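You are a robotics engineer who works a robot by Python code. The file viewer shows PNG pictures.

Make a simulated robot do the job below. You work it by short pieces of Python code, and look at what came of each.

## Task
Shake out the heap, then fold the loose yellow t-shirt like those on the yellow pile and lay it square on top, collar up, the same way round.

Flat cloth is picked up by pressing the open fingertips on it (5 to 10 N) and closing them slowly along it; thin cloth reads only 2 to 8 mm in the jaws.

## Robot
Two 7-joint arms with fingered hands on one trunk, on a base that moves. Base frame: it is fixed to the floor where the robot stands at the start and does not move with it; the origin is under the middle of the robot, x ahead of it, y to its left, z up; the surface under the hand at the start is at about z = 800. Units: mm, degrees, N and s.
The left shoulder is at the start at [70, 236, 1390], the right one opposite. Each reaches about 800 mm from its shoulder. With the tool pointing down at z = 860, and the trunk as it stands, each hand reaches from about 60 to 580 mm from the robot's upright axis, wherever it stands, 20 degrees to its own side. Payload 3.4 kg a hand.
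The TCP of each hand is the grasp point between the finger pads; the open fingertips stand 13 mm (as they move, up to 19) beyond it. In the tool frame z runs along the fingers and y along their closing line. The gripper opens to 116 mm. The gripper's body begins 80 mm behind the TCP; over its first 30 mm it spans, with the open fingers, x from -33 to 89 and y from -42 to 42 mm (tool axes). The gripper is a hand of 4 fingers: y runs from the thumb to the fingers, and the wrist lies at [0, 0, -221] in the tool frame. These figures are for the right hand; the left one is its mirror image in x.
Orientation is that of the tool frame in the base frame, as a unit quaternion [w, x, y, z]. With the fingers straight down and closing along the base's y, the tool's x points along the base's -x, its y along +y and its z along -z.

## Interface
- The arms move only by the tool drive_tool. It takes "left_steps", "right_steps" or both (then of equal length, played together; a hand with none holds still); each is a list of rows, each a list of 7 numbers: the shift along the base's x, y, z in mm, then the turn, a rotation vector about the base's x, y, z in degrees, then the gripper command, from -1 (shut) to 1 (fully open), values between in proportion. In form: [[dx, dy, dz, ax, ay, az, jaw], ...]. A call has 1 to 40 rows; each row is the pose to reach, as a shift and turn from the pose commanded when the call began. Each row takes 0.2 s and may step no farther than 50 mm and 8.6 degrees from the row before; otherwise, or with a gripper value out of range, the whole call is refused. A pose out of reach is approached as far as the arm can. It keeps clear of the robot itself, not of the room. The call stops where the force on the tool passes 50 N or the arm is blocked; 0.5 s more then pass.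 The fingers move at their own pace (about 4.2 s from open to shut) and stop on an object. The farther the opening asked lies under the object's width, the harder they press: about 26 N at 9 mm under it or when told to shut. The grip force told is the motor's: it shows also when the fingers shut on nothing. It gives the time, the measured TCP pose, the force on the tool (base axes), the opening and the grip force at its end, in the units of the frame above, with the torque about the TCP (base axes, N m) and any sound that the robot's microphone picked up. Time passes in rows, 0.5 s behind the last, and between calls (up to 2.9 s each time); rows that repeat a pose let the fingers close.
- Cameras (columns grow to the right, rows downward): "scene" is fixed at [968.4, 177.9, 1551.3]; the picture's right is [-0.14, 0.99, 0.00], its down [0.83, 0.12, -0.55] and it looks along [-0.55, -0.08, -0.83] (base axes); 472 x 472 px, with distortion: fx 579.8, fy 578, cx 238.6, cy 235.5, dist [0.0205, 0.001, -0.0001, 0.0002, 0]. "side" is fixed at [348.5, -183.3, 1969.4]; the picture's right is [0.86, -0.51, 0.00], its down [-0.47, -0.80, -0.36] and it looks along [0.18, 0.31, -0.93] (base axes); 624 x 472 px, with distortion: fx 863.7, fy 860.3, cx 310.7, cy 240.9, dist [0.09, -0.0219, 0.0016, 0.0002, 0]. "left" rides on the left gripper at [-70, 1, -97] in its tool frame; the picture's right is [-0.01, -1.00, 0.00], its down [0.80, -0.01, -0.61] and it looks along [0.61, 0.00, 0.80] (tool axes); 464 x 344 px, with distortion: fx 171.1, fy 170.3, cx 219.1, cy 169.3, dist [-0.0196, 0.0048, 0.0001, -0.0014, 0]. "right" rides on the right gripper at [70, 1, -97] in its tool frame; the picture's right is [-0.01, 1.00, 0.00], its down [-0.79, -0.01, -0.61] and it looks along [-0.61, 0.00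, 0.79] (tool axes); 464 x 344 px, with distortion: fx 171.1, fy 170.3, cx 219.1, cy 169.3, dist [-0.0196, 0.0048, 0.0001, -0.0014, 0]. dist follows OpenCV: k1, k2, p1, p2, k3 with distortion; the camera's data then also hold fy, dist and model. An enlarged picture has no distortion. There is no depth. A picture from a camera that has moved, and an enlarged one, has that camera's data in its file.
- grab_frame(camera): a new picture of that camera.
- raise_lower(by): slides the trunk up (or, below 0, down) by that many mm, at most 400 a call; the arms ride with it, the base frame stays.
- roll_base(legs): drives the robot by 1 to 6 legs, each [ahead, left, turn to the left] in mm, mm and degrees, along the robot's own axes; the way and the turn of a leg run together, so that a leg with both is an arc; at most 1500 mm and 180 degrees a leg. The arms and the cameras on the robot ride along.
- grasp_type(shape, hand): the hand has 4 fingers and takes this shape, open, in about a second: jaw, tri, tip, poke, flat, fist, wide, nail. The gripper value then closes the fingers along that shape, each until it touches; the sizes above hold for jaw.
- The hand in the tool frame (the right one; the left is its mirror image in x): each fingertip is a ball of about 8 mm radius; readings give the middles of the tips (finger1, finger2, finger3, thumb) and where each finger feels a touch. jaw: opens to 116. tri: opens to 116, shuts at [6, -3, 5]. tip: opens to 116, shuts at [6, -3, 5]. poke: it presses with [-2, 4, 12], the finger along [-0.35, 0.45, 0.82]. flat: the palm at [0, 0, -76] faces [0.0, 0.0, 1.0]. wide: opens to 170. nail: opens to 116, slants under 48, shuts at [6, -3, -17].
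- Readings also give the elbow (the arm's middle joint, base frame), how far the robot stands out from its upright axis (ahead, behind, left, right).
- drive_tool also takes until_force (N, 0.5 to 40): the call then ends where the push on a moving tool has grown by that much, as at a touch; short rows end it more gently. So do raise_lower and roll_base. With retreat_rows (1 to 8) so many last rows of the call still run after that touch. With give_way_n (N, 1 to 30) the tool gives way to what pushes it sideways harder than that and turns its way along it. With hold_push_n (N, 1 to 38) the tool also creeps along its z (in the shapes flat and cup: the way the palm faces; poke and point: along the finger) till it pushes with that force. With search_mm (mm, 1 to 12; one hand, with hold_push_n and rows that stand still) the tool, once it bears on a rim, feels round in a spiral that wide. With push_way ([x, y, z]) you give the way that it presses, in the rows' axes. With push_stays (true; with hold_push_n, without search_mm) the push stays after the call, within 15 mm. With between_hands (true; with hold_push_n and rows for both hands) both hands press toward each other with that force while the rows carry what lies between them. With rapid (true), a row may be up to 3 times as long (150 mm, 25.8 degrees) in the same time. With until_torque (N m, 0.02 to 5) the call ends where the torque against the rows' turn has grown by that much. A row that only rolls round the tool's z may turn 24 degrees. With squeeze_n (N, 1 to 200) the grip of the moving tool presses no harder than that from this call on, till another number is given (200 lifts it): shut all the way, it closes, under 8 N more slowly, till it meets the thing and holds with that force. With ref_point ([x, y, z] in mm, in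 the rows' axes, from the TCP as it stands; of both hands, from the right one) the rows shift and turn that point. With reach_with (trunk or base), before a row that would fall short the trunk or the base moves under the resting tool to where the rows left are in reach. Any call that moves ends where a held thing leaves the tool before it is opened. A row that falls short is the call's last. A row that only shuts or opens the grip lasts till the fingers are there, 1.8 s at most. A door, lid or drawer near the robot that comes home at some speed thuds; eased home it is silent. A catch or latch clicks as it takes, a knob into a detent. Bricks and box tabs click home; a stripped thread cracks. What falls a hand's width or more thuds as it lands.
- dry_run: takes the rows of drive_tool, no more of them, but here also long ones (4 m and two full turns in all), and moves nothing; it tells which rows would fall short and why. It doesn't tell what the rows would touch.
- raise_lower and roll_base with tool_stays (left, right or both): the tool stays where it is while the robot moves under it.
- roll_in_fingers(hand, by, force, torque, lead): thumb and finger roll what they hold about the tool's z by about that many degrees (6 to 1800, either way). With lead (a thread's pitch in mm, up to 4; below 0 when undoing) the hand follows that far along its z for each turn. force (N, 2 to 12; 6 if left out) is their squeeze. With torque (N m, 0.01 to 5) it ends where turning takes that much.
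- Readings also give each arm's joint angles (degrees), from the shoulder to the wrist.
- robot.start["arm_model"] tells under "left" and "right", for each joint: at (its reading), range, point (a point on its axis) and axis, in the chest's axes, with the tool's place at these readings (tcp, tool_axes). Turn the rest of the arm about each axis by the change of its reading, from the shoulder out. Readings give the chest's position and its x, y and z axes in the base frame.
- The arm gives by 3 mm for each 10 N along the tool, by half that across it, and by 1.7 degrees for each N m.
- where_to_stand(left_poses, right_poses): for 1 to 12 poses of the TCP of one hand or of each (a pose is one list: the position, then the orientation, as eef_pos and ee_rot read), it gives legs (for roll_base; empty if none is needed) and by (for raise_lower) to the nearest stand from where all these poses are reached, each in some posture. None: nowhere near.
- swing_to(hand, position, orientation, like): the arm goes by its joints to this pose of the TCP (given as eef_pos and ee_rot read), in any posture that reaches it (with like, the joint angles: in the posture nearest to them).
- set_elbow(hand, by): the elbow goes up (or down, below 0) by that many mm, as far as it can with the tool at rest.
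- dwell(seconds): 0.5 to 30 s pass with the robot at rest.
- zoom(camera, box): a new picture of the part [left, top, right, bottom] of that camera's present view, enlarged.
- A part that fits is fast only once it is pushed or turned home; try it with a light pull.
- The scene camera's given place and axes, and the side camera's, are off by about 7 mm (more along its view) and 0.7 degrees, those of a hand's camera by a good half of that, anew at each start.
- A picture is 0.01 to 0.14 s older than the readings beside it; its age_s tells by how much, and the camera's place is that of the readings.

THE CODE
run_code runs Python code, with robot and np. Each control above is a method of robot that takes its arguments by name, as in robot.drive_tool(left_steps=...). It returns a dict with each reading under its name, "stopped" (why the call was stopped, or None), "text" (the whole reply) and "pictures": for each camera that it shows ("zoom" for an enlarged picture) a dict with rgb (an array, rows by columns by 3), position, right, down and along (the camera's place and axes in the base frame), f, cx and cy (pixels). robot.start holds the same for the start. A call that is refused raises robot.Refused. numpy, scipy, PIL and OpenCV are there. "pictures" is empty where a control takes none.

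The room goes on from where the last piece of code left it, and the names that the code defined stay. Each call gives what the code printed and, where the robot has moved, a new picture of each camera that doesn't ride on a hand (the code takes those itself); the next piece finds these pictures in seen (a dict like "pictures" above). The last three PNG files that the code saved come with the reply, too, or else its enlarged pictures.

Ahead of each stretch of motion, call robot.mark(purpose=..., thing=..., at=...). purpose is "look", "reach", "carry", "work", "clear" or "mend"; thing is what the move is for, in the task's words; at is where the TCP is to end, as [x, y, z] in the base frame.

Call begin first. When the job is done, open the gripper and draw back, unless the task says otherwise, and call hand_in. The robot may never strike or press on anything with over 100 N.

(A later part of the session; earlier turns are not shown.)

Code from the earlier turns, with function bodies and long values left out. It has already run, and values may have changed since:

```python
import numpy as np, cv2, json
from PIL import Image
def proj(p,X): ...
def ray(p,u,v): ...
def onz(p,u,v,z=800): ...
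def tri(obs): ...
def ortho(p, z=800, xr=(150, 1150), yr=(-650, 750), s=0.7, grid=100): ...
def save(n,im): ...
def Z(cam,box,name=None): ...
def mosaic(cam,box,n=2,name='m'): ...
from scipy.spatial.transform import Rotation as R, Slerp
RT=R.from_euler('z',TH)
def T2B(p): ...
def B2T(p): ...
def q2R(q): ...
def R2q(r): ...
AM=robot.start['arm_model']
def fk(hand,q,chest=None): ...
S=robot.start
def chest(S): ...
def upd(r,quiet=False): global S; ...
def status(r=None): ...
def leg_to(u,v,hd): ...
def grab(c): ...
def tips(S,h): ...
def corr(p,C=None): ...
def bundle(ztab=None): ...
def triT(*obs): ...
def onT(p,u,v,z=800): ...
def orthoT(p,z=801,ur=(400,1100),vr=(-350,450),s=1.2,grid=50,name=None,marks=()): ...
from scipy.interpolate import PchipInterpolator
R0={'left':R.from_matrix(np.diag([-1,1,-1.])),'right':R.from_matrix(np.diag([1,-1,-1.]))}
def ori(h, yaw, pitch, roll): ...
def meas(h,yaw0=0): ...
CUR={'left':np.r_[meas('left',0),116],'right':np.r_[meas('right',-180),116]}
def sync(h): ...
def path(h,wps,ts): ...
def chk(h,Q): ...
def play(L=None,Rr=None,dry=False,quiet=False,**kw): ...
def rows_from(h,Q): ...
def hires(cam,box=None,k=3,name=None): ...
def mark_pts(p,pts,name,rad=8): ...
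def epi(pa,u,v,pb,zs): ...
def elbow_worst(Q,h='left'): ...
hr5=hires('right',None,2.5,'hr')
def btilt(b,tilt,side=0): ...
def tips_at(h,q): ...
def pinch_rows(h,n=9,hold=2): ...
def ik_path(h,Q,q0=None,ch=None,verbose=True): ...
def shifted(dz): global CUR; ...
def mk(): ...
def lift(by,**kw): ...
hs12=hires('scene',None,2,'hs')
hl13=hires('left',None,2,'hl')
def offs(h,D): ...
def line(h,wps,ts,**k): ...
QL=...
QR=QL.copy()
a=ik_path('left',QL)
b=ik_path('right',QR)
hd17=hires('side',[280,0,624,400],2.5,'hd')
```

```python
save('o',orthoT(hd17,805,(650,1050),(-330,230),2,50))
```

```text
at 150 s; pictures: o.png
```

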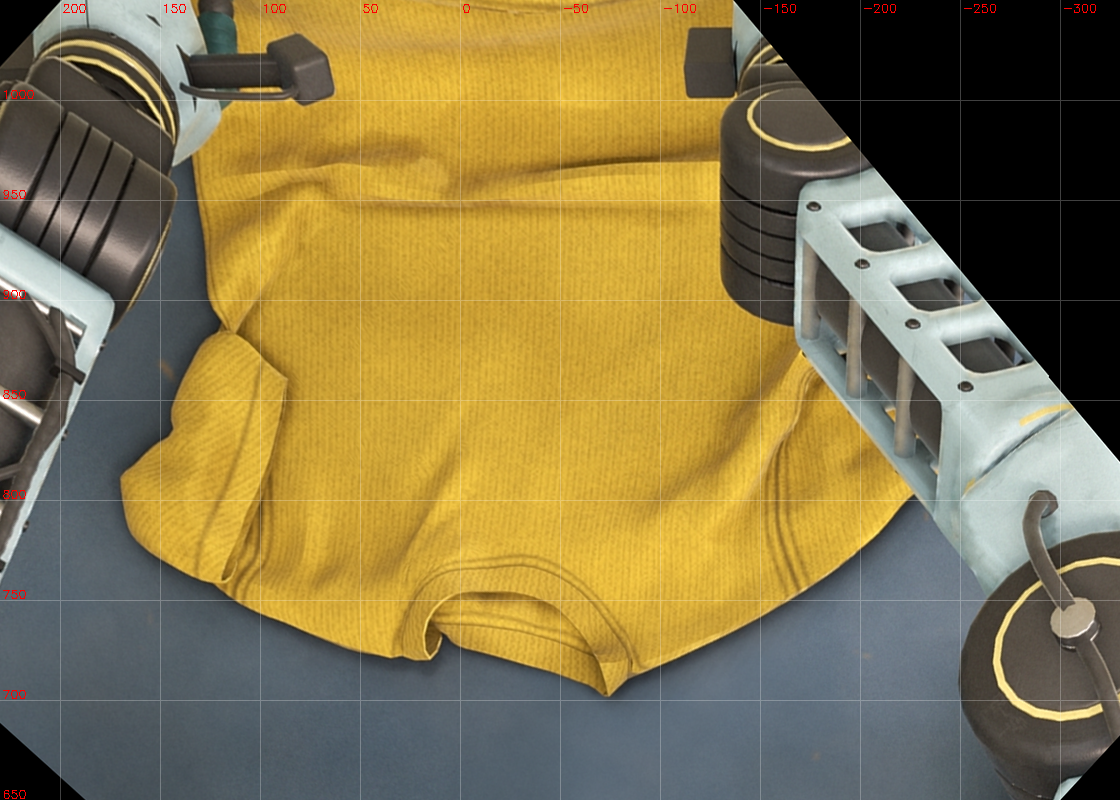

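```python
def conv(h,W,yaw0):
    # W rows: u,v,z,heading of tilt,tilt,camera bearing relative to heading,gap
    out=[]
    for w in W:
        M=R.from_euler('z',w[3],degrees=True)*R.from_euler('y',-w[4],degrees=True)*R.from_euler('z',w[5],degrees=True)
        roll,p,yaw=M.as_euler('XYZ',degrees=True); yaw=(yaw-yaw0+180)%360-180+yaw0; yaw0=yaw
        out.append(np.r_[w[:3],yaw,-p,roll,w[6]])
    return np.array(out)
def spl(W,ts):
    W=np.array(W,float); t=np.r_[0,ts]
    return PchipInterpolator(np.r_[-1,t,t[-1]+1],np.vstack([W[0],W,W[-1]]))(np.arange(1,int(t[-1])+1))
def pair(W,ts,half,rel=(-90,-90),gap=0):
    # W: centre u,v,z, heading, tilt
    A=spl(W,ts); out=[]
    for h,sg,rb in (('left',1,rel[0]),('right',-1,rel[1])):
        a=np.radians(A[:,3]); hw=A[:,5] if A.shape[1]>5 else half
        B=np.c_[A[:,0]-sg*hw*np.sin(a),A[:,1]+sg*hw*np.cos(a),A[:,2],A[:,3],A[:,4],np.full(len(A),rb),np.full(len(A),gap)]
        out.append(conv(h,B,CUR[h][3]))
    return out
def vchest(u,v,hd,z): return (T2B([u,v,z]),(R.from_euler('z',hd+13,degrees=True)).as_matrix())
QL,QR=pair([[1000,-42,925,0,58],[900,-50,1065,0,58],[800,-85,1215,0,62],[790,-112,1297,0,66]],[8,16,22],147)
a=ik_path('left',QL); b=ik_path('right',QR)
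ch2=vchest(240,-170,30,1270)
W=[[716,104,1297,30,66],[625,205,1285,68,64],[590,232,1225,90,62],[590,120,1108,90,52],[620,20,1015,90,40],[680,-100,905,90,20],[690,-185,830,90,3],[690,-195,818,90,0]]
L2,R2=pair(W,[9,15,21,26,32,37,40],147)
a2=ik_path('left',L2,a[-1,:7],ch2); b2=ik_path('right',R2,b[-1,:7],ch2); print(a2[::3]); print(b2[::3])
```

```text
left end q [  61.3   29.4  -35.7  125.6   21.  -102.6   45.8] elbow [ 535.7  244.2 1171.5] max elbow v 287 min elbow z 1096 err 0.5
right end q [ 116.5   51.3  -93.8  125.7 -131.1   77.8   79.9] elbow [ 482.7 -543.3 1354.2] max elbow v -319 min elbow z 1175 err 0.5
left end q [  65.9  -23.  -116.4   70.8   73.3  -68.   162.2] elbow [ 431.7   61.6 1160.4] max elbow v 333 min elbow z 1160 err 3.7
right end q [  76.5   45.2 -113.6   71.5  -88.8   55.7  -32. ] elbow [ 679.4 -392.5 1210. ] max elbow v -261 min elbow z 1210 err 0.4
[[  60.9   29.8  -35.6  126.1   20.6 -103.3   46.2  315.   285.1 1172.1
     0. ]
 [  62.9   34.2  -37.7  132.5   18.9 -115.    54.2  301.6  297.6 1183.9
     0.2]
 [ 111.4   53.2  -84.   137.8   51.5 -115.    95.8  228.2  327.8 1342.
     0. ]
 [ 138.5   45.8 -109.1  138.3   71.5 -115.   118.2  217.6  293.1 1422.
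     0. ]
 [ 144.7   33.3 -118.5  136.3   87.6 -115.   138.6  246.   253.6 1461.1
     0. ]
 [ 138.3   29.2 -119.3  136.4   89.9 -115.   149.3  277.5  251.7 1449.
     0.4]
 [ 124.7   18.7 -113.2  134.7   94.1 -115.   165.   344.4  233.9 1414.
     0. ]
 [ 135.3   -4.1 -120.3  129.2  107.8  -89.9  172.   375.8  128.5 1453.2
     0. ]
 [ 135.3  -19.1 -122.4  118.9  114.1  -76.3  172.   397.8   62.7 1438.
     0. ]
 [ 120.1  -23.  -122.9  105.9  108.3  -75.7  172.   432.4   63.5 1379.
     3.7]
 [  98.3  -23.  -120.8   91.5   94.1  -79.1  171.5  453.8   75.5 1291.2
     0.5]
 [  80.5  -23.  -118.    80.7   82.   -76.8  168.   449.6   72.2 1217.7
     0.1]
 [  67.9  -23.  -115.8   72.6   73.7  -71.6  163.5  435.1   63.4 1168.5
     0.4]
 [  65.9  -23.  -116.4   70.8   73.3  -68.   162.2  431.7   61.6 1160.4
     0. ]]
[[ 116.1   50.8  -93.9  125.  -131.1   76.7   79.4  665.  -422.2 1354.5
     0. ]
 [ 113.8   47.3  -93.4  119.  -129.2   65.2   72.1  670.7 -404.7 1352.1
     0. ]
 [ 110.4   39.3  -93.1  106.5 -121.3   48.6   56.7  678.3 -365.2 1349.
     0. ]
 [ 107.2   31.2  -92.9   93.  -105.2   37.    34.1  680.5 -324.8 1342.7
     0.2]
 [  98.5   22.   -87.7   77.6  -83.5   34.1    0.3  680.  -277.4 1311.
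     0.4]
 [  93.3   19.8  -86.6   74.1  -79.6   34.5   -9.7  679.4 -265.7 1287.8
     0.3]
 [  91.3   31.1  -91.4   87.6  -83.5   33.5   -6.3  689.8 -318.8 1275.4
     0. ]
 [  89.1   41.4  -95.6   97.3  -86.1   34.3   -7.   689.5 -368.1 1264.1
     0. ]
 [  86.3   48.   -98.3   98.5  -84.    37.6  -14.6  684.1 -400.1 1253.2
     0. ]
 [  83.8   51.4 -101.    94.3  -81.9   42.6  -23.3  679.3 -416.7 1244.2
     0. ]
 [  81.5   50.9 -104.    85.2  -81.2   48.3  -31.   678.6 -415.3 1234.9
     0. ]
 [  79.5   49.6 -108.6   79.3  -84.7   52.2  -32.6  678.4 -410.5 1225.5
     0. ]
 [  77.4   46.9 -112.5   73.8  -87.9   54.8  -32.5  678.9 -399.8 1214.8
     0.3]
 [  76.5   45.2 -113.6   71.5  -88.8   55.7  -32.   679.4 -392.5 1210.
     0. ]]
at 150 s; pictures: none, as the robot has not moved
```

```python
def margin(h,a):
    lim=np.array(AM[h]['range']); m=np.minimum(a[:,:7]-lim[:,0],lim[:,1]-a[:,:7]); return m.min(0).round()
QL,QR=pair([[1000,-42,925,0,58],[900,-50,1065,0,60],[815,-85,1215,0,70],[810,-112,1297,0,78]],[8,16,22],147)
a=ik_path('left',QL); b=ik_path('right',QR)
for (u0,v0,ph) in [(200,-200,35),(200,-220,45),(230,-240,45),(160,-200,35),(180,-170,45),(240,-260,50)]:
    ch2=vchest(u0,v0,ph,1270); c,s_=np.cos(np.radians(ph)),np.sin(np.radians(ph))
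    W=[[u0+570*c,v0+570*s_,1297,ph,78],[612,228,1280,78,80],[590,235,1225,90,76],[590,120,1108,90,62],[620,20,1015,90,45],[680,-100,905,90,20],[690,-185,830,90,3],[690,-195,818,90,0]]
    L2,R2=pair(W,[8,12,18,23,29,34,37],147)
    a2=ik_path('left',L2,a[-1,:7],ch2,False); b2=ik_path('right',R2,b[-1,:7],ch2,False)
    print((u0,v0,ph),'L',margin('left',a2),a2[:,8].max().round(),a2[:,10].max().round(1),'R',margin('right',b2),b2[:,10].max().round(1))
```

```text
left end q [ 53.6  31.7 -37.2 127.6   7.5 -89.   46.8] elbow [ 516.7  253.1 1144.4] max elbow v 288 min elbow z 1094 err 0.4
right end q [ 112.8   51.7  -98.5  127.7 -151.    74.9   87.8] elbow [ 487.3 -544.7 1339.9] max elbow v -320 min elbow z 1175 err 0.4
(200, -200, 35) L [62.  0. 62. 13. 78.  0. 36.] 256.0 29.7 R [51. 39.  0. 18.  0. 42. 80.] 271.5
(200, -220, 45) L [69.  0. 55. 17. 88.  0. 37.] 231.0 43.0 R [47. 54.  0. 18.  0. 42. 85.] 260.6
(230, -240, 45) L [64.  0. 73. 16. 89.  0. 51.] 211.0 13.8 R [47. 53.  0. 18.  0. 42. 84.] 172.5
(160, -200, 35) L [71.  0. 55. 16. 82.  0. 33.] 256.0 42.6 R [53. 33.  0.  0.  0. 43. 75.] 184.1
(180, -170, 45) L [69.  0. 52. 17. 83.  0. 31.] 281.0 110.5 R [44. 61.  0. 17.  0. 42. 85.] 222.1
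(240, -260, 50) L [66.  0. 72. 17. 95.  0. 55.] 184.0 7.9 R [46. 59.  0. 18. 11. 42. 85.] 0.5
at 150 s; pictures: none, as the robot has not moved
```

```python
def here(): 
    x,y,h=S['robot x, y, heading']; t=B2T([x,y,0]); return t[0],t[1],h-13
def to_present(h,Q,st,dz=0):
    u0,v0,ph=st; u1,v1,p1=here(); Rz=R.from_euler('z',p1-ph,degrees=True); out=[]; y0=Q[0][3]+p1-ph
    for q in Q:
        p=Rz.apply(q[:3]-[u0,v0,0])+[u1,v1,-dz]
        M=Rz*RT.inv()*ori(h,*q[3:6])*R0[h].inv(); roll,pp,yaw=M.as_euler('XYZ',degrees=True); yaw=(yaw-y0+180)%360-180+y0; y0=yaw
        out.append(np.r_[p,yaw,-pp,roll,q[6]])
    return np.array(out)
def dry(L,Rr):
    a={}
    if L is not None: a['left_steps']=rows_from('left',L)
    if Rr is not None: a['right_steps']=rows_from('right',Rr)
    t=robot.dry_run(**a)['text']; return ' | '.join(l for l in t.split('\n') if 'fingertips' not in l)
for (u0,v0,ph) in [(240,-260,50),(240,-260,35),(240,-230,30),(260,-300,40),(280,-320,50)]:
    c,s_=np.cos(np.radians(ph)),np.sin(np.radians(ph))
    W=[[u0+570*c,v0+570*s_,1297,ph,72],[612,228,1280,78,76],[590,235,1225,90,74],[590,120,1108,90,62],[620,20,1015,90,45],[680,-100,905,90,20],[690,-185,830,90,3],[690,-195,818,90,0]]
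    L2,R2=pair(W,[8,12,18,23,29,34,37],147)
    L=np.vstack([QL[1::2],to_present('left',L2[::2],(u0,v0,ph))]); Rr=np.vstack([QR[1::2],to_present('right',R2[::2],(u0,v0,ph))])
    print((u0,v0,ph),dry(L,Rr))
```

```text
(240, -260, 50) left hand would fall short: row 27, 28, 29, 30 (row 27: the arm would meet the robot's body; short by 5.0 mm and 1.0 degrees; no clear posture reaches the last pose from here; it does with the base -71.0 mm ahead and -71.0 to the left; it does with the tool turned by [-12.0, 9.0, 0.0] degrees about the base axes; with reach_with the robot looks for a place from which the rows are in reach)
(240, -260, 35) every row is in reach
(240, -230, 30) left hand would fall short: row 22, 23, 24, 25, 26, 27, 28, 29, 30 (row 22: the arm would meet the robot's body; short by 7.0 mm and 1.0 degrees; another posture of the arm reaches the last pose; with reach_with the robot looks for a place from which the rows are in reach)
(260, -300, 40) every row is in reach
(280, -320, 50) every row is in reach
at 150 s; pictures: scene, side
```

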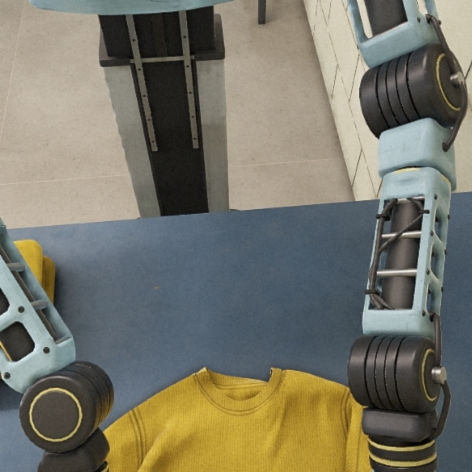

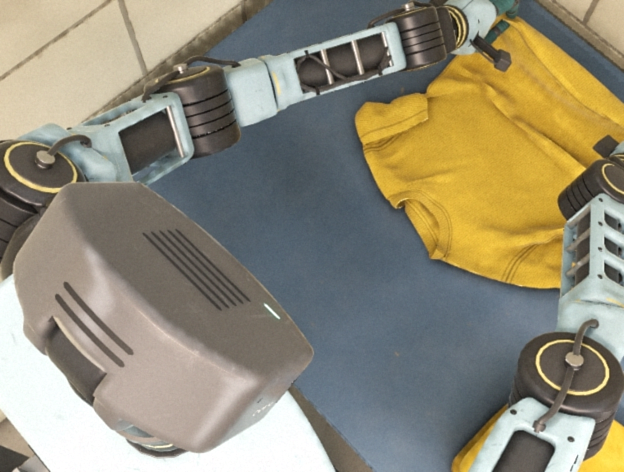

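```python
QL,QR=pair([[1000,-42,925,0,58],[900,-50,1065,0,60],[815,-85,1215,0,67],[810,-112,1297,0,72]],[8,16,22],147)
robot.mark(purpose='work',thing='lift the t-shirt by its hem to turn it front down',at=T2B(QR[-1,:3]).tolist())
r=play(QL,QR)
hl18=hires('left',None,2,'hl'); hr18=hires('right',None,2,'hr')
```

```text
t 155.2 stopped None | base [256.1, -55.4, 13.1] T [ 241.2 -111.7 1269.6]
left T [ 809.8   35.5 1293.2] z [0.95, 0.0, -0.31] y [0.31, 0.0, 0.95] F [0.1, 2.5, -1.9] gap 11.1 gf 25.9 elbowT [ 525.3  248.2 1157. ] q [57.3, 30.4, -36.5, 125.6, 14.1, -94.8, 45.7]
right T [ 810.3 -259.1 1293.5] z [0.95, 0.0, -0.31] y [-0.31, -0.0, -0.95] F [0.1, 2.5, 0.2] gap 10.7 gf 26.1 elbowT [ 485.3 -543.1 1347. ] q [114.5, 51.3, -96.8, 125.6, -141.4, 74.6, 83.5]
   left joints allow a turn about the tool's z of : [280.0, -140.0]
   right joints allow a turn about the tool's z of : [120.0, -280.0]
["left joints allow a turn about the tool's z of: [280.0, -140.0]", "right joints allow a turn about the tool's z of: [120.0, -280.0]"]
at 156 s; pictures: scene, side, hl.png, hr.png
```

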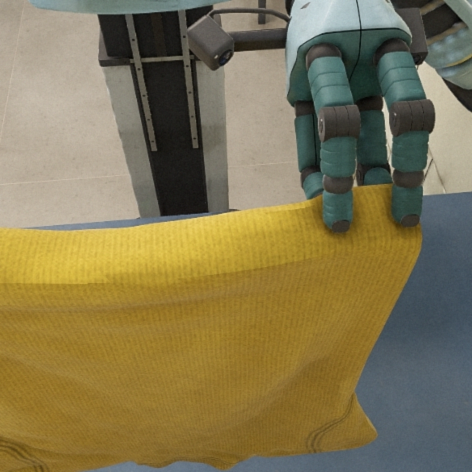

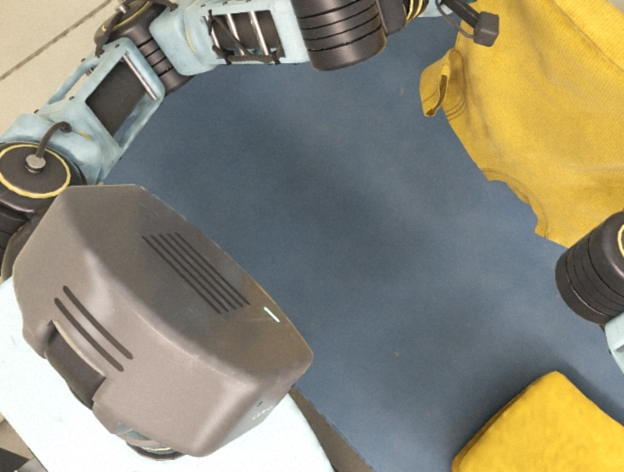

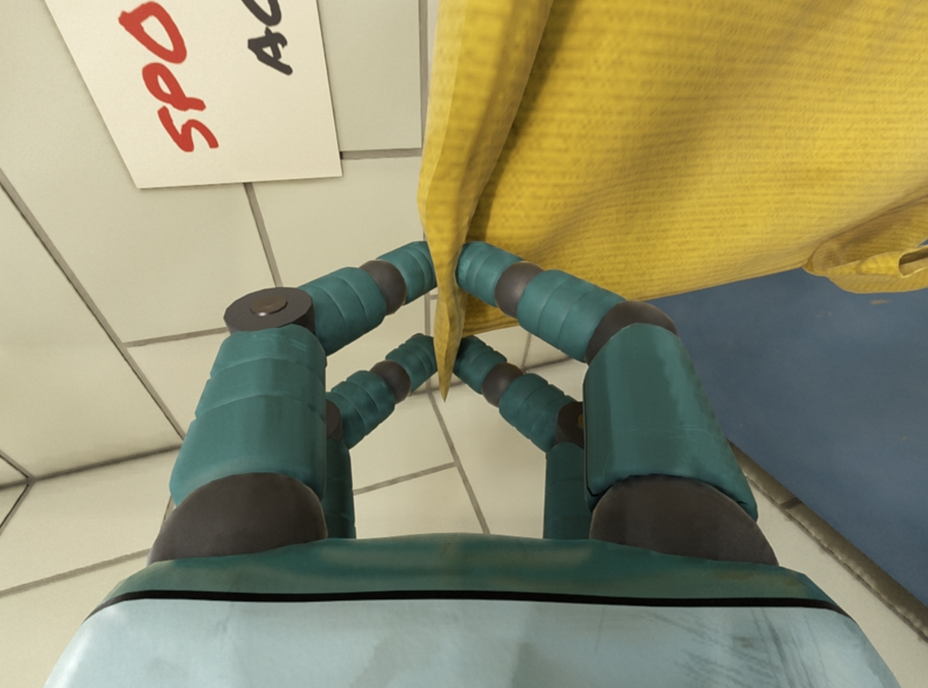

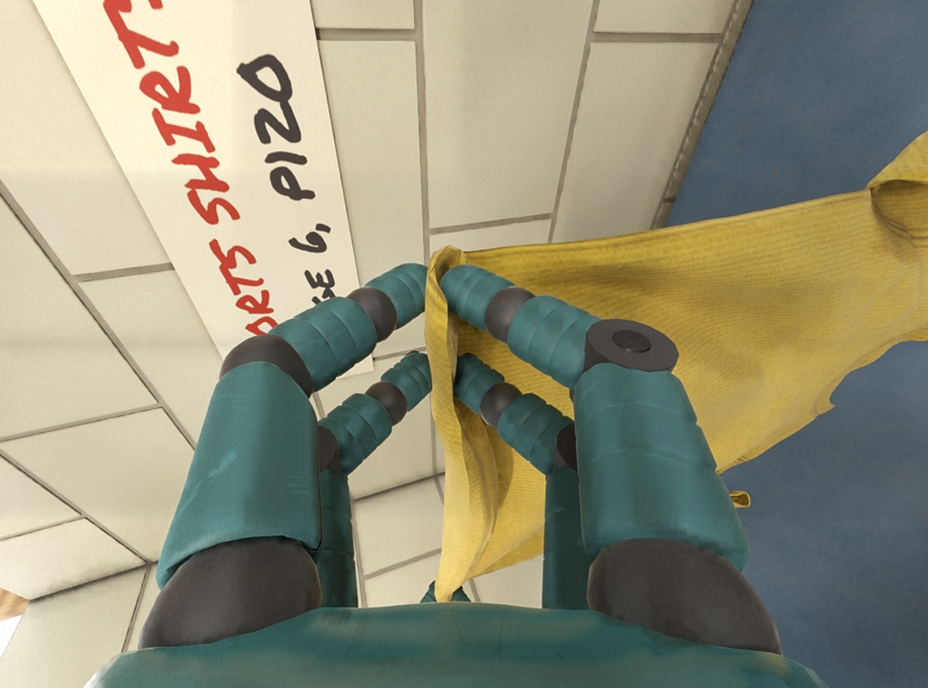

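```python
a=hires('right',[394,40,464,180],6); b=hires('left',[394,50,464,190],6); c=hires('side',[400,20,490,160],6)
save('g',np.hstack([a['rgb'],b['rgb'],c['rgb']])); hr19,hl19,hd19=a,b,c
hd17b=Image.fromarray(hd17['rgb'][540:760,640:860]).resize((880,880),Image.BICUBIC); hd17b.save('old.png')
```

```text
at 156 s; pictures: g.png, old.png
```

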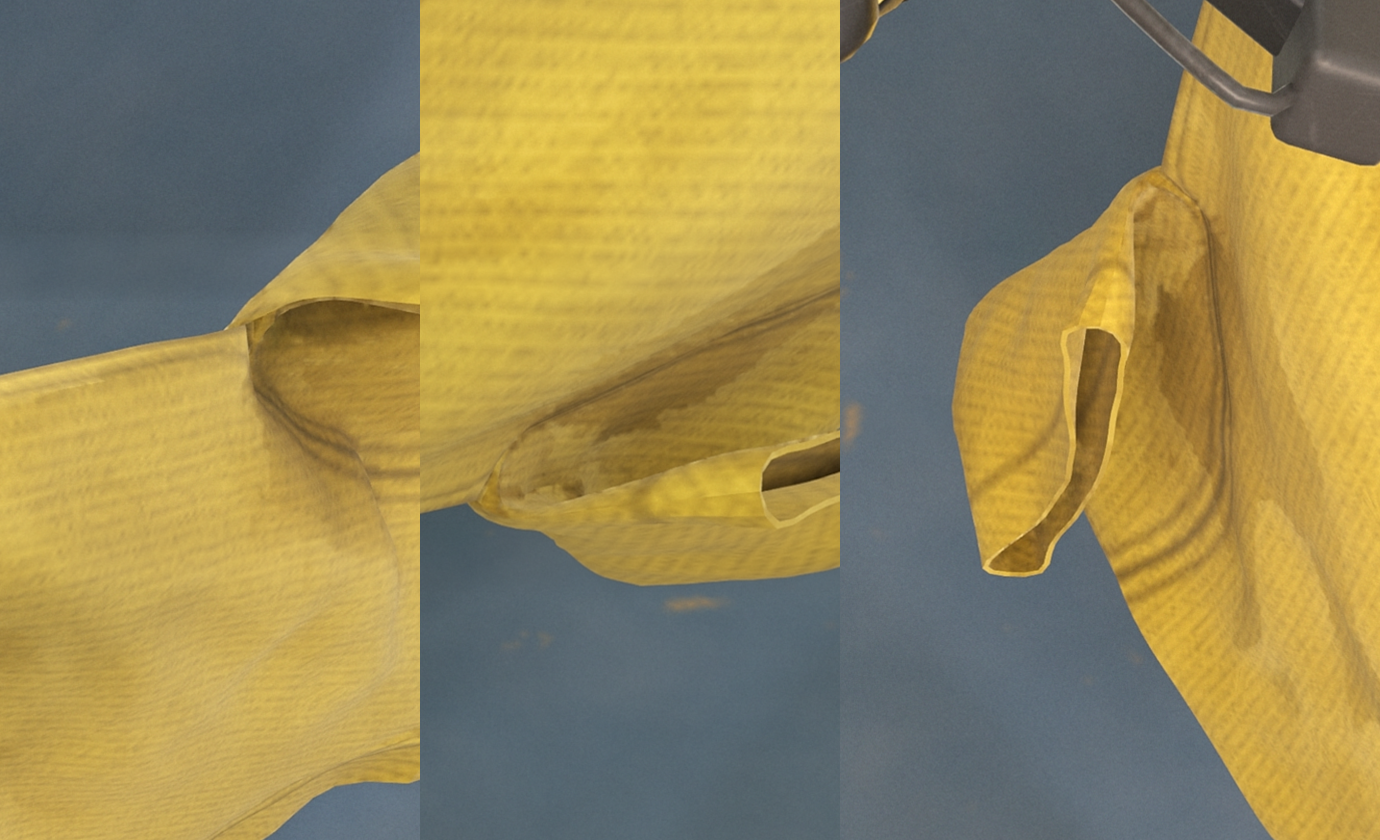

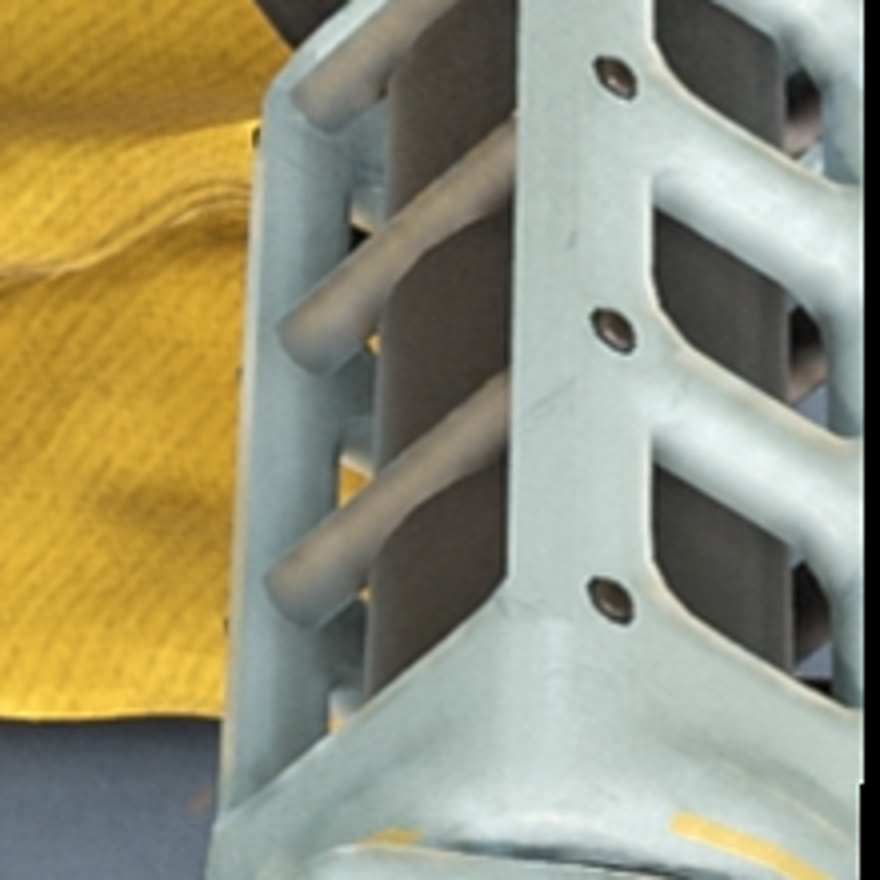

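```python
def layW(c0,ph): return [[c0[0],c0[1],1297,ph,72],[675,215,1285,78,74],[668,232,1228,90,72],[668,115,1108,90,60],[668,15,1012,90,44],[668,-100,905,90,22],[668,-178,838,90,5],[668,-195,820,90,0]]
for (u0,v0,ph) in [(260,-300,40),(260,-280,35),(280,-280,35),(250,-260,35)]:
    c,s_=np.cos(np.radians(ph)),np.sin(np.radians(ph))
    L2,R2=pair(layW((u0+570*c,v0+570*s_),ph),[9,13,19,24,30,35,38],147)
    print((u0,v0,ph),dry(to_present('left',L2,(u0,v0,ph)),to_present('right',R2,(u0,v0,ph))))
```

```text
(260, -300, 40) every row is in reach
(260, -280, 35) every row is in reach
(280, -280, 35) every row is in reach
(250, -260, 35) every row is in reach
at 156 s; pictures: scene, side
```

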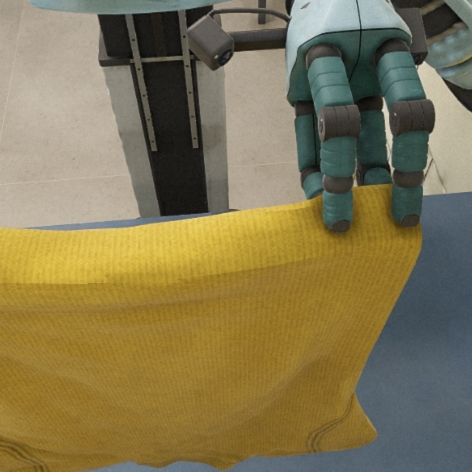

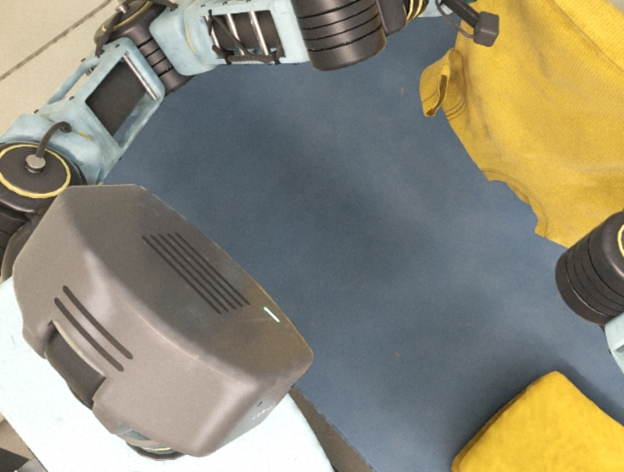

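```python
def base(u,v,hd,**kw):
    h0=here()[2]; r=upd(robot.roll_base(legs=[leg_to(u,v,hd)],**kw),True); dh=here()[2]-h0
    for h in CUR:
        if 'tool_stays' not in kw: CUR[h][3]+=dh
        sync(h)
    print('base at',np.round(here(),1),r['stopped']); return r
robot.mark(purpose='carry',thing='the hanging t-shirt, to lay it front down along the table',at=T2B([815,232,1262]).tolist())
base(250,-260,35); print(CUR)
c=(CUR['left'][:3]+CUR['right'][:3])/2; ph=here()[2]
L2,R2=pair([[c[0],c[1],c[2],ph,72],[676,200,1290,72,74],[668,245,1262,90,73]],[9,16],147)
print(chk('left',L2),chk('right',R2),dry(L2,R2))
r=play(L2,R2)
robot.dwell(seconds=1.0)
hs20=hires('scene',None,2,'hs'); hd20=hires('side',None,1.5,'hd')
```

```text
base at [ 246.8 -260.4   34.8] None
{'left': array([ 634.7,  186.9, 1293.3,  -24.2,   51.2,   59.8,    0. ]), 'right': array([ 804.1,  -54.3, 1293.5,  -23.9,   51. ,   60.5,    0. ])}
(np.float64(18.3), np.float64(5.6)) (np.float64(32.0), np.float64(5.6)) right hand would fall short: row 16 (row 16: the arm is stretched; short by 4.0 mm and 1.0 degrees; the last pose is in reach with the trunk moved by 50.0 mm; with reach_with the robot looks for a place from which the rows are in reach)
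t 161.9 stopped None | base [299.1, -198.2, 47.8] T [ 253.5 -258.  1269.8]
left T [ 520.9  245.6 1261.5] z [-0.0, 0.96, -0.29] y [-0.0, 0.29, 0.96] F [-1.1, 2.1, -6.2] gap 11.1 gf 26.1 elbowT [ 344.6   70.3 1079. ] q [40.7, -1.0, -27.9, 116.3, -62.0, -113.7, 32.5]
right T [ 816.1  244.1 1263.2] z [0.01, 0.96, -0.29] y [-0.0, -0.29, -0.96] F [-2.1, 2.7, -1.3] gap 10.7 gf 26.6 elbowT [ 615.2 -202.6 1299. ] q [94.3, -10.2, -70.1, 10.4, -54.0, 41.9, -57.2]
   right hand out of reach, approached as far as the arm can : row 16 (row 16: the arm is stretched; short by 4.0 mm and 1.0 degrees)
   left joints allow a turn about the tool's z of : [200.0, -100.0]
   right joints allow a turn about the tool's z of : [230.0, -120.0]
['right hand out of reach, approached as far as the arm can: row 16 (row 16: the arm is stretched; short by 4.0 mm and 1.0 degrees)', "left joints allow a turn about the tool's z of: [200.0, -100.0]", "right joints allow a turn about the tool's z of: [230.0, -120.0]"]
at 164 s; pictures: scene, side, hs.png, hd.png
```

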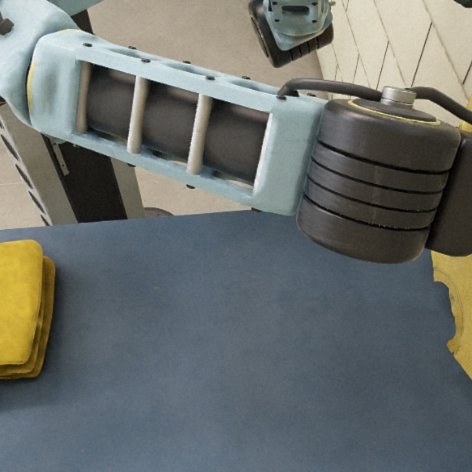

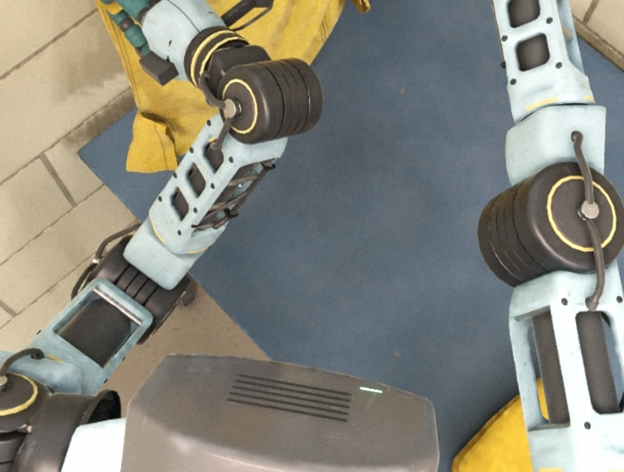

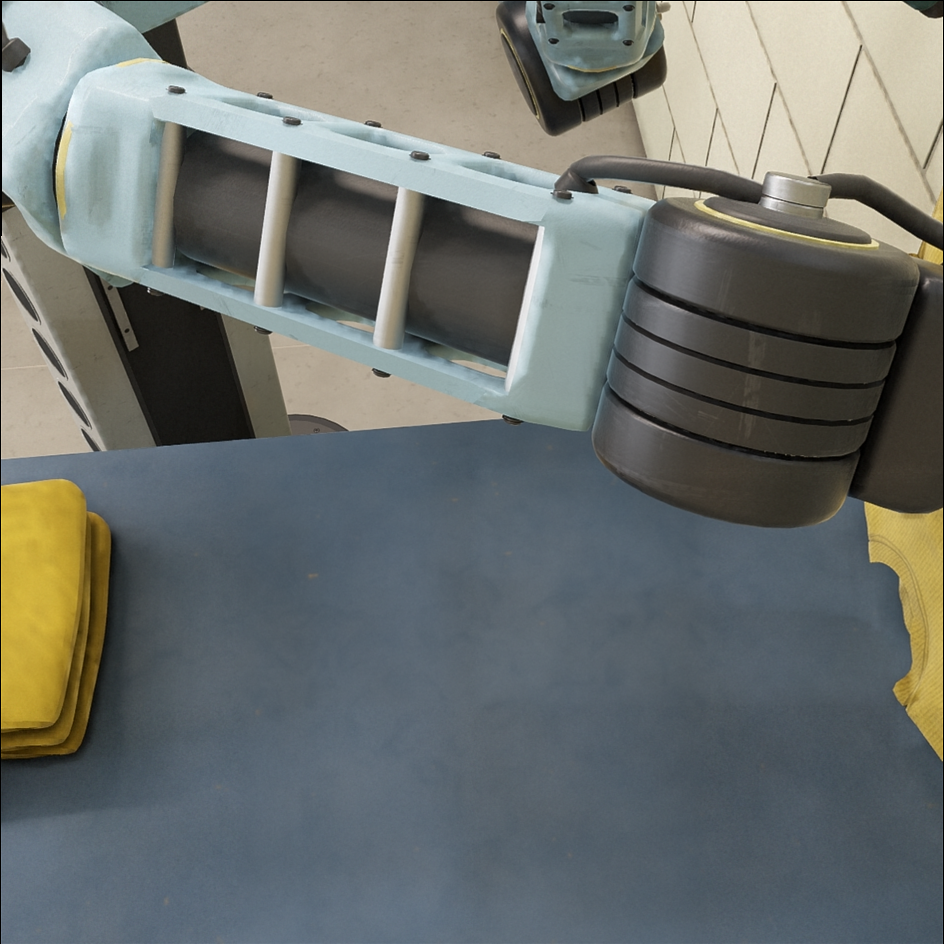

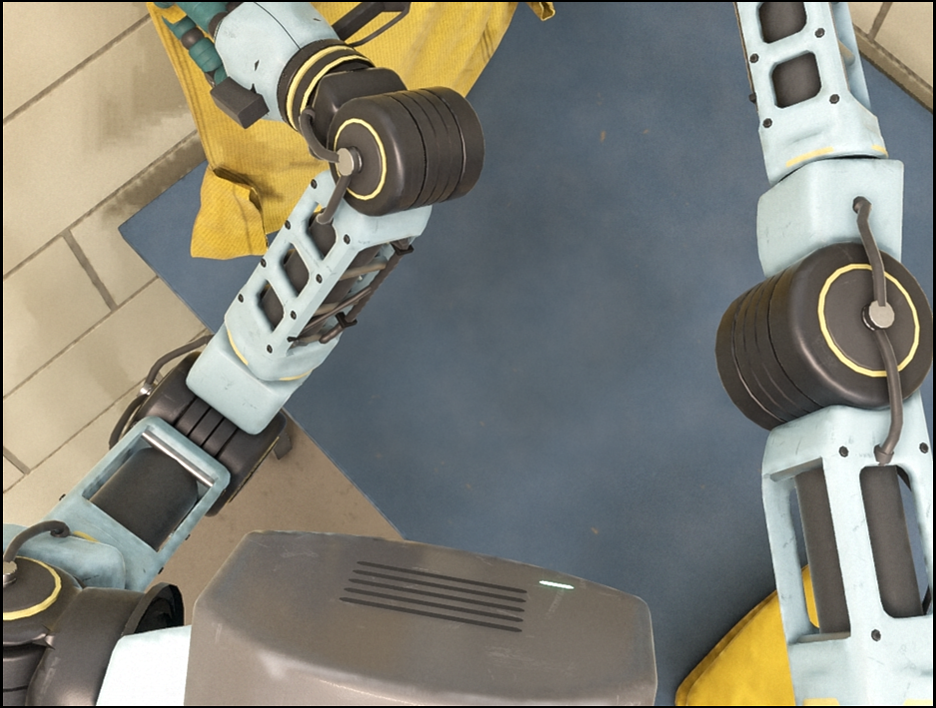

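```python
status(); print(S['left_ft_torque'],S['right_ft_torque'],CUR)
W=[[668,245,1262,90,73],[668,225,1213,90,71],[668,115,1106,90,60],[668,15,1010,90,44],[668,-100,903,90,22],[668,-178,838,90,5],[668,-195,820,90,0]]
L2,R2=pair(W,[4,10,15,21,26,30],147)
print(chk('left',L2),chk('right',R2),dry(L2,R2)); a=ik_path('left',L2); print(a[::4])
hl20=hires('left',None,2,'hl'); hr20=hires('right',None,2,'hr')
```

```text
t 161.9 stopped None | base [299.1, -198.2, 47.8] T [ 253.5 -258.  1269.8]
left T [ 520.9  245.6 1261.5] z [-0.0, 0.96, -0.29] y [-0.0, 0.29, 0.96] F [-1.1, 2.1, -6.2] gap 11.1 gf 26.1 elbowT [ 344.6   70.3 1079. ] q [40.7, -1.0, -27.9, 116.3, -62.0, -113.7, 32.5]
right T [ 816.1  244.1 1263.2] z [0.01, 0.96, -0.29] y [-0.0, -0.29, -0.96] F [-2.1, 2.7, -1.3] gap 10.7 gf 26.6 elbowT [ 615.2 -202.6 1299. ] q [94.3, -10.2, -70.1, 10.4, -54.0, 41.9, -57.2]
   left joints allow a turn about the tool's z of : [200.0, -100.0]
   right joints allow a turn about the tool's z of : [230.0, -120.0]
   left_mean force : [0.17, 0.34, 6.6]
   right_mean force : [0.66, -0.27, 6.68]
   stopped in row 5 (left hand) : the force on the tool changed by as much as was asked; the commanded pose now lies on the row's line, as far along as the tool got
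   left_touch : [None, [23.0, 7.9, 11.6], None, None]
   stopped in row 5 (right hand) : the force on the tool changed by as much as was asked; the commanded pose now lies on the row's line, as far along as the tool got
   right hand out of reach, approached as far as the arm can : row 16 (row 16: the arm is stretched; short by 4.0 mm and 1.0 degrees)
[0.67, 0.17, -0.2] [-0.04, -0.16, -0.26] {'left': array([ 521.,  245., 1262.,    0.,    0.,   73.,    0.]), 'right': array([ 815.,  245., 1262.,    0.,    0.,   73.,    0.])}
(np.float64(28.9), np.float64(3.9)) (np.float64(28.9), np.float64(3.9)) left hand would fall short: row 8, 9, 10, 11, 12, 13, 14, 15, 16, 17, 18, 19, 20, 21, 22, 23, 24, 25, 26, 27, 28, 29, 30 (row 8: the arm would meet the robot's body; short by 10.0 mm and 1.0 degrees; another posture of the arm reaches the last pose; with reach_with the robot looks for a place from which the rows are in reach)
left end q [-10.1 -21.5 -47.   90.1 -22.3 -98.3  98.5] elbow [ 221.8 -139.5 1023.6] max elbow v 70 min elbow z 1020 err 0.5
[[  40.3   -0.8  -28.1  115.7  -61.5 -113.7   33.5  343.6   70.5 1077.5
     0.1]
 [  30.6   -2.5  -32.   117.6  -64.6 -113.8   39.9  319.6   41.7 1047.5
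     0.5]
 [  16.3  -12.7  -38.8  116.8  -73.6 -114.    47.5  295.6  -36.4 1023.8
     0. ]
 [   3.1  -20.2  -44.2  112.7  -73.8 -114.2   59.4  265.9 -100.9 1021.7
     0. ]
 [  -4.8  -22.9  -47.7  106.9  -62.9 -114.7   73.9  244.  -131.3 1025.4
     0. ]
 [  -7.   -21.5  -49.8  100.4  -44.3 -112.6   88.9  232.7 -133.1 1023.1
     0.1]
 [  -9.   -21.4  -49.2   93.6  -28.8 -104.2   97.6  225.2 -137.2 1023.3
     0. ]
 [ -10.1  -21.5  -47.2   90.3  -22.7  -98.7   98.5  222.  -139.4 1023.6
     0.1]]
at 165 s; pictures: scene, side, hl.png, hr.png
```

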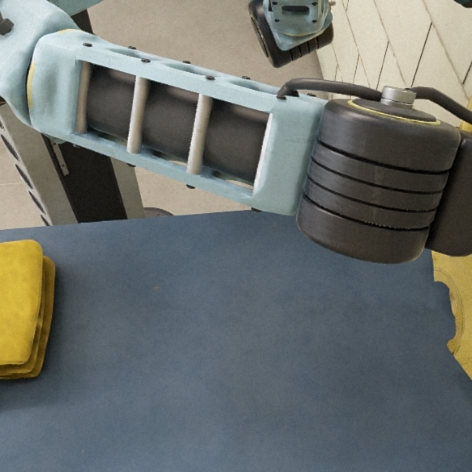

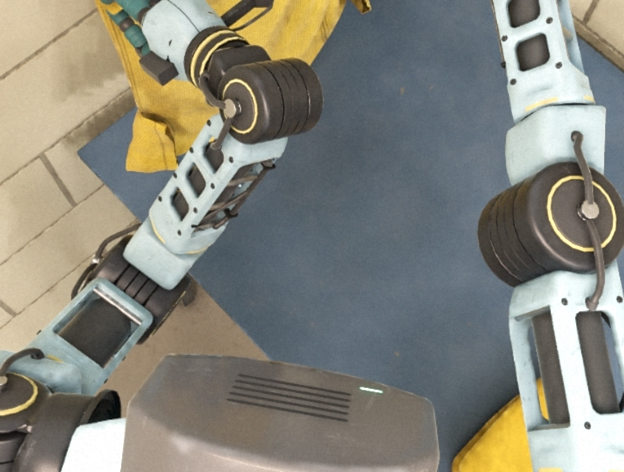

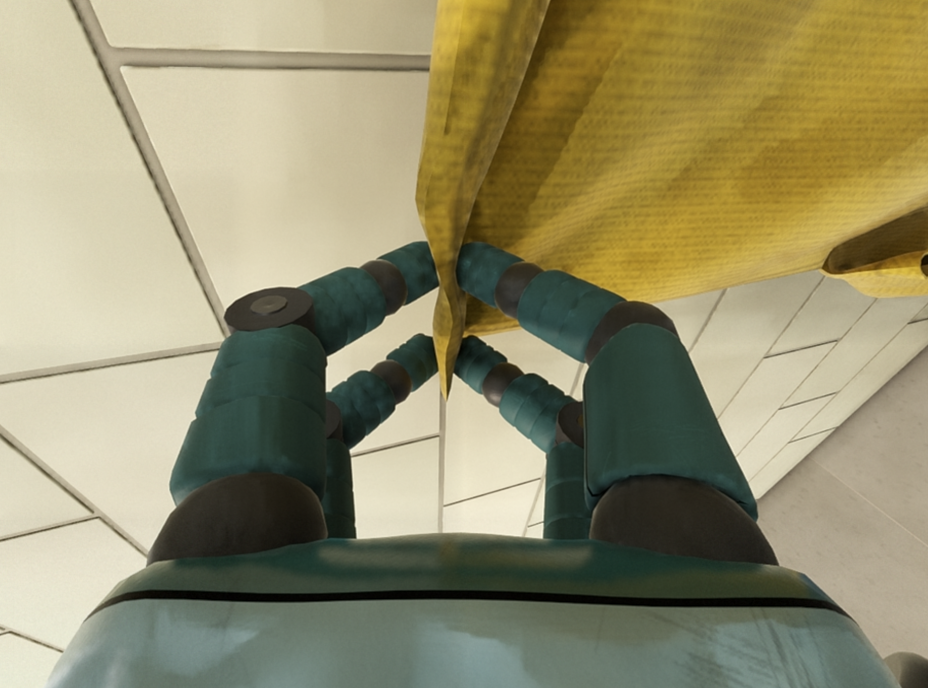

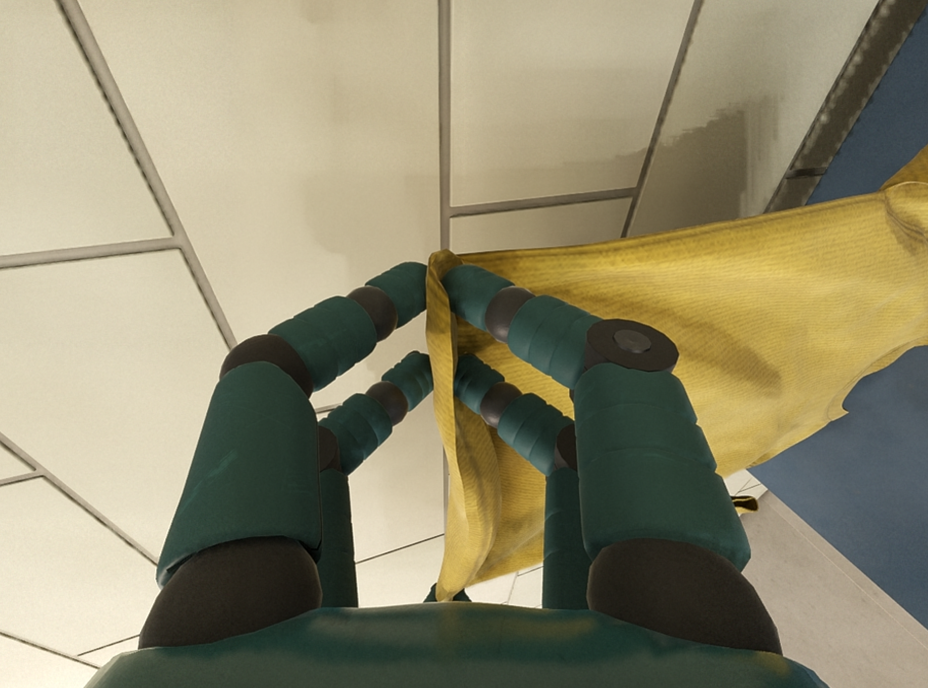

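```python
ts=[4,10,15,21,26,30]
def leftvar(hd,tl,dev):
    A=np.array(W,float); B=np.c_[A[:,0]-147,A[:,1],A[:,2],hd,tl,np.array(hd)*-1+np.array(dev),np.zeros(7)]
    return conv('left',spl(B,ts),CUR['left'][3])
for name,hd,tl,dev in [
 ('a',[90,70,45,35,30,30,30],[73,70,58,44,24,6,0],[0,-15,-30,-25,-10,0,0]),
 ('b',[90,65,30,15,10,10,10],[73,70,58,44,24,6,0],[0,-20,-40,-30,-10,0,0]),
 ('c',[90,75,60,50,45,45,45],[73,70,58,44,24,6,0],[0,-10,-20,-15,-5,0,0]),
 ('d',[90,65,30,10,0,0,0],[73,68,50,35,18,4,0],[0,-15,-25,-15,-5,0,0])]:
    L=leftvar(hd,tl,dev); a=ik_path('left',L,verbose=False)
    print(name,chk('left',L),dry(L,None)); print(a[[3,9,14,20,29]])
```

```text
a (np.float64(28.9), np.float64(6.3)) left hand would fall short: row 8, 9, 10, 11, 12, 13 (row 8: joint 4 at its end (1 is at the shoulder); short by 10.0 mm and 2.0 degrees; another posture of the arm reaches the last pose; with reach_with the robot looks for a place from which the rows are in reach)
[[  30.8   13.7  -30.3  133.2  -36.9 -111.9   42.6  274.5  105.2 1051.2
     0.1]
 [   9.7   17.3  -38.1  144.   -25.2 -103.3   54.6  191.3   63.9 1011.
    16.2]
 [  -3.5   11.7  -48.   141.1  -27.5  -98.1   68.5  155.     2.4  997.1
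     0.1]
 [ -11.8   -3.4  -52.8  120.5  -28.5  -96.7   87.1  163.9  -81.6 1000.5
     0. ]
 [  -8.7  -20.3  -48.1   90.1  -20.2  -99.   100.1  223.4 -132.2 1020.7
     0. ]]
b (np.float64(28.9), np.float64(7.9)) left hand would fall short: row 6, 7, 8, 9, 10, 11, 12, 13, 14, 15, 16, 17, 18 (row 6: joint 4 at its end (1 is at the shoulder); short by 3.0 mm and 1.0 degrees; another posture of the arm reaches the last pose; with reach_with the robot looks for a place from which the rows are in reach)
[[  29.7   17.7  -28.8  136.6  -29.8 -110.    43.1  258.7  117.4 1052.2
     0. ]
 [   1.7   18.6  -24.4  144.    -7.2  -91.6   45.7  157.2   54.3 1007.7
    51.3]
 [ -14.7    8.   -32.8  144.   -10.7  -86.1   54.8  122.5  -35.3  999.7
    15.6]
 [ -21.6   -8.3  -44.1  124.7  -25.2  -88.7   76.2  141.7 -121.3 1013.4
     0. ]
 [ -10.2  -21.6  -46.9   90.1  -22.4  -98.3   98.4  221.7 -139.9 1023.8
     0.1]]
c (np.float64(28.9), np.float64(4.8)) left hand would fall short: row 22 (row 22: the arm would meet the robot's body; short by 12.0 mm and 2.0 degrees; another posture of the arm reaches the last pose; with reach_with the robot looks for a place from which the rows are in reach)
[[  31.4    9.4  -31.   129.6  -44.3 -112.8   41.9  289.4   90.3 1050.1
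     0. ]
 [  13.7    9.2  -44.1  138.6  -40.9 -112.1   54.4  228.9   40.8 1009.3
     0. ]
 [   2.4    6.7  -54.   134.2  -37.1 -108.4   76.   191.4   -3.9  996.5
     0. ]
 [  -7.6   -5.1  -56.   115.9  -31.6 -102.6   94.2  184.4  -78.3  999.9
     0. ]
 [  -7.5  -19.3  -49.    90.1  -18.6  -99.4  101.3  224.8 -126.6 1018.7
     0. ]]
d (np.float64(28.9), np.float64(7.9)) left hand would fall short: row 7, 8, 9, 10, 11, 12, 13, 14, 15 (row 7: joint 4 at its end (1 is at the shoulder); short by 18.0 mm and 4.0 degrees; another posture of the arm reaches the last pose; with reach_with the robot looks for a place from which the rows are in reach)
[[  29.6   14.4  -26.8  136.   -30.4 -110.7   44.8  268.4  106.5 1049.3
     0. ]
 [   7.2    8.8  -21.1  144.    -4.8 -104.4   52.   204.4   33.3 1003.5
    29.1]
 [  -8.4    1.4  -28.8  143.6   -4.6 -100.3   65.7  164.6  -41.8  995.4
     0.4]
 [ -14.6   -8.2  -42.5  122.6  -17.   -98.    83.   167.6 -102.2 1005.3
     0. ]
 [  -8.8  -20.4  -48.    90.1  -20.5  -98.9   99.9  223.2 -133.1 1021.
     0. ]]
at 165 s; pictures: scene, side
```

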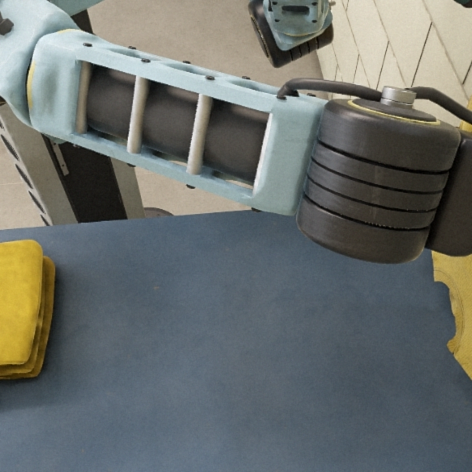

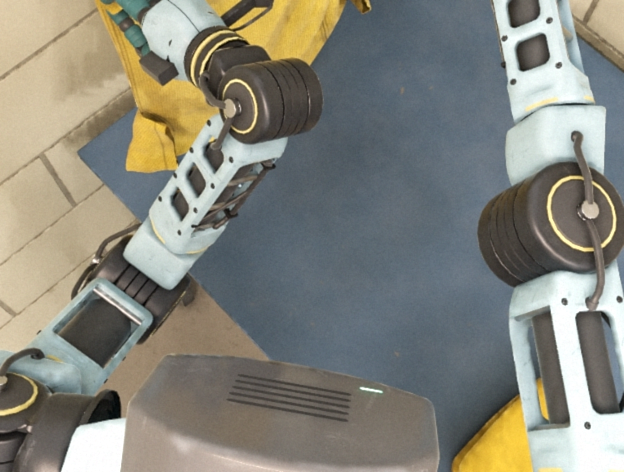

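```python
res=[]
for hd2 in (50,55,60):
  for hd3 in (30,40,48):
    for tl in ([73,69,55,40,20,5,0],[73,66,48,30,14,3,0]):
        hd=[90,(90+hd2)/2,hd2,hd3,hd3-10,hd3-10,hd3-10]; dev=[0,-12,-22,-15,-5,0,0]
        L=leftvar(hd,tl,dev); t=dry(L,None); print(hd2,hd3,tl[2],chk('left',L),t[:130]); res.append((hd,tl,dev,t))
```

```text
50 30 55 (np.float64(28.9), np.float64(6.4)) left hand would fall short: row 11, 12, 13 (row 11: joint 4 at its end (1 is at the shoulder); short by 18.0 mm and 3.0 degrees; a
50 30 48 (np.float64(28.9), np.float64(6.6)) left hand would fall short: row 23 (row 23: the arm would meet the robot's body; short by 12.0 mm and 1.0 degrees; another posture
50 40 55 (np.float64(28.9), np.float64(6.4)) left hand would fall short: row 23 (row 23: the arm would meet the robot's body; short by 24.0 mm and 4.0 degrees; another posture
50 40 48 (np.float64(28.9), np.float64(6.6)) left hand would fall short: row 24 (row 24: the arm would meet the robot's body; short by 21.0 mm and 2.0 degrees; another posture
50 48 55 (np.float64(28.9), np.float64(6.4)) left hand would fall short: row 22 (row 22: the arm would meet the robot's body; short by 12.0 mm and 2.0 degrees; another posture
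50 48 48 (np.float64(28.9), np.float64(6.6)) left hand would fall short: row 24 (row 24: the arm would meet the robot's body; short by 22.0 mm and 3.0 degrees; another posture
55 30 55 (np.float64(28.9), np.float64(6.6)) left hand would fall short: row 23 (row 23: the arm would meet the robot's body; short by 12.0 mm and 2.0 degrees; another posture
55 30 48 (np.float64(28.9), np.float64(6.2)) left hand would fall short: row 24 (row 24: the arm would meet the robot's body; short by 22.0 mm and 3.0 degrees; another posture
55 40 55 (np.float64(28.9), np.float64(5.6)) left hand would fall short: row 23 (row 23: the arm would meet the robot's body; short by 12.0 mm and 2.0 degrees; another posture
55 40 48 (np.float64(28.9), np.float64(5.9)) left hand would fall short: row 24 (row 24: the arm would meet the robot's body; short by 21.0 mm and 2.0 degrees; another posture
55 48 55 (np.float64(28.9), np.float64(5.6)) left hand would fall short: row 23 (row 23: the arm would meet the robot's body; short by 23.0 mm and 3.0 degrees; another posture
55 48 48 (np.float64(28.9), np.float64(5.9)) left hand would fall short: row 23 (row 23: the arm would meet the robot's body; short by 24.0 mm and 3.0 degrees; another posture
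60 30 55 (np.float64(28.9), np.float64(7.7)) left hand would fall short: row 23 (row 23: the arm would meet the robot's body; short by 23.0 mm and 3.0 degrees; another posture
60 30 48 (np.float64(28.9), np.float64(7.0)) left hand would fall short: row 23 (row 23: the arm would meet the robot's body; short by 24.0 mm and 3.0 degrees; another posture
60 40 55 (np.float64(28.9), np.float64(5.8)) left hand would fall short: row 23 (row 23: the arm would meet the robot's body; short by 21.0 mm and 3.0 degrees; another posture
60 40 48 (np.float64(28.9), np.float64(5.7)) left hand would fall short: row 24 (row 24: the arm would meet the robot's body; short by 22.0 mm and 3.0 degrees; another posture
60 48 55 (np.float64(28.9), np.float64(4.9)) left hand would fall short: row 22 (row 22: the arm would meet the robot's body; short by 24.0 mm and 4.0 degrees; another posture
60 48 48 (np.float64(28.9), np.float64(5.2)) left hand would fall short: row 23 (row 23: the arm would meet the robot's body; short by 12.0 mm and 1.0 degrees; another posture
at 165 s; pictures: scene, side
```

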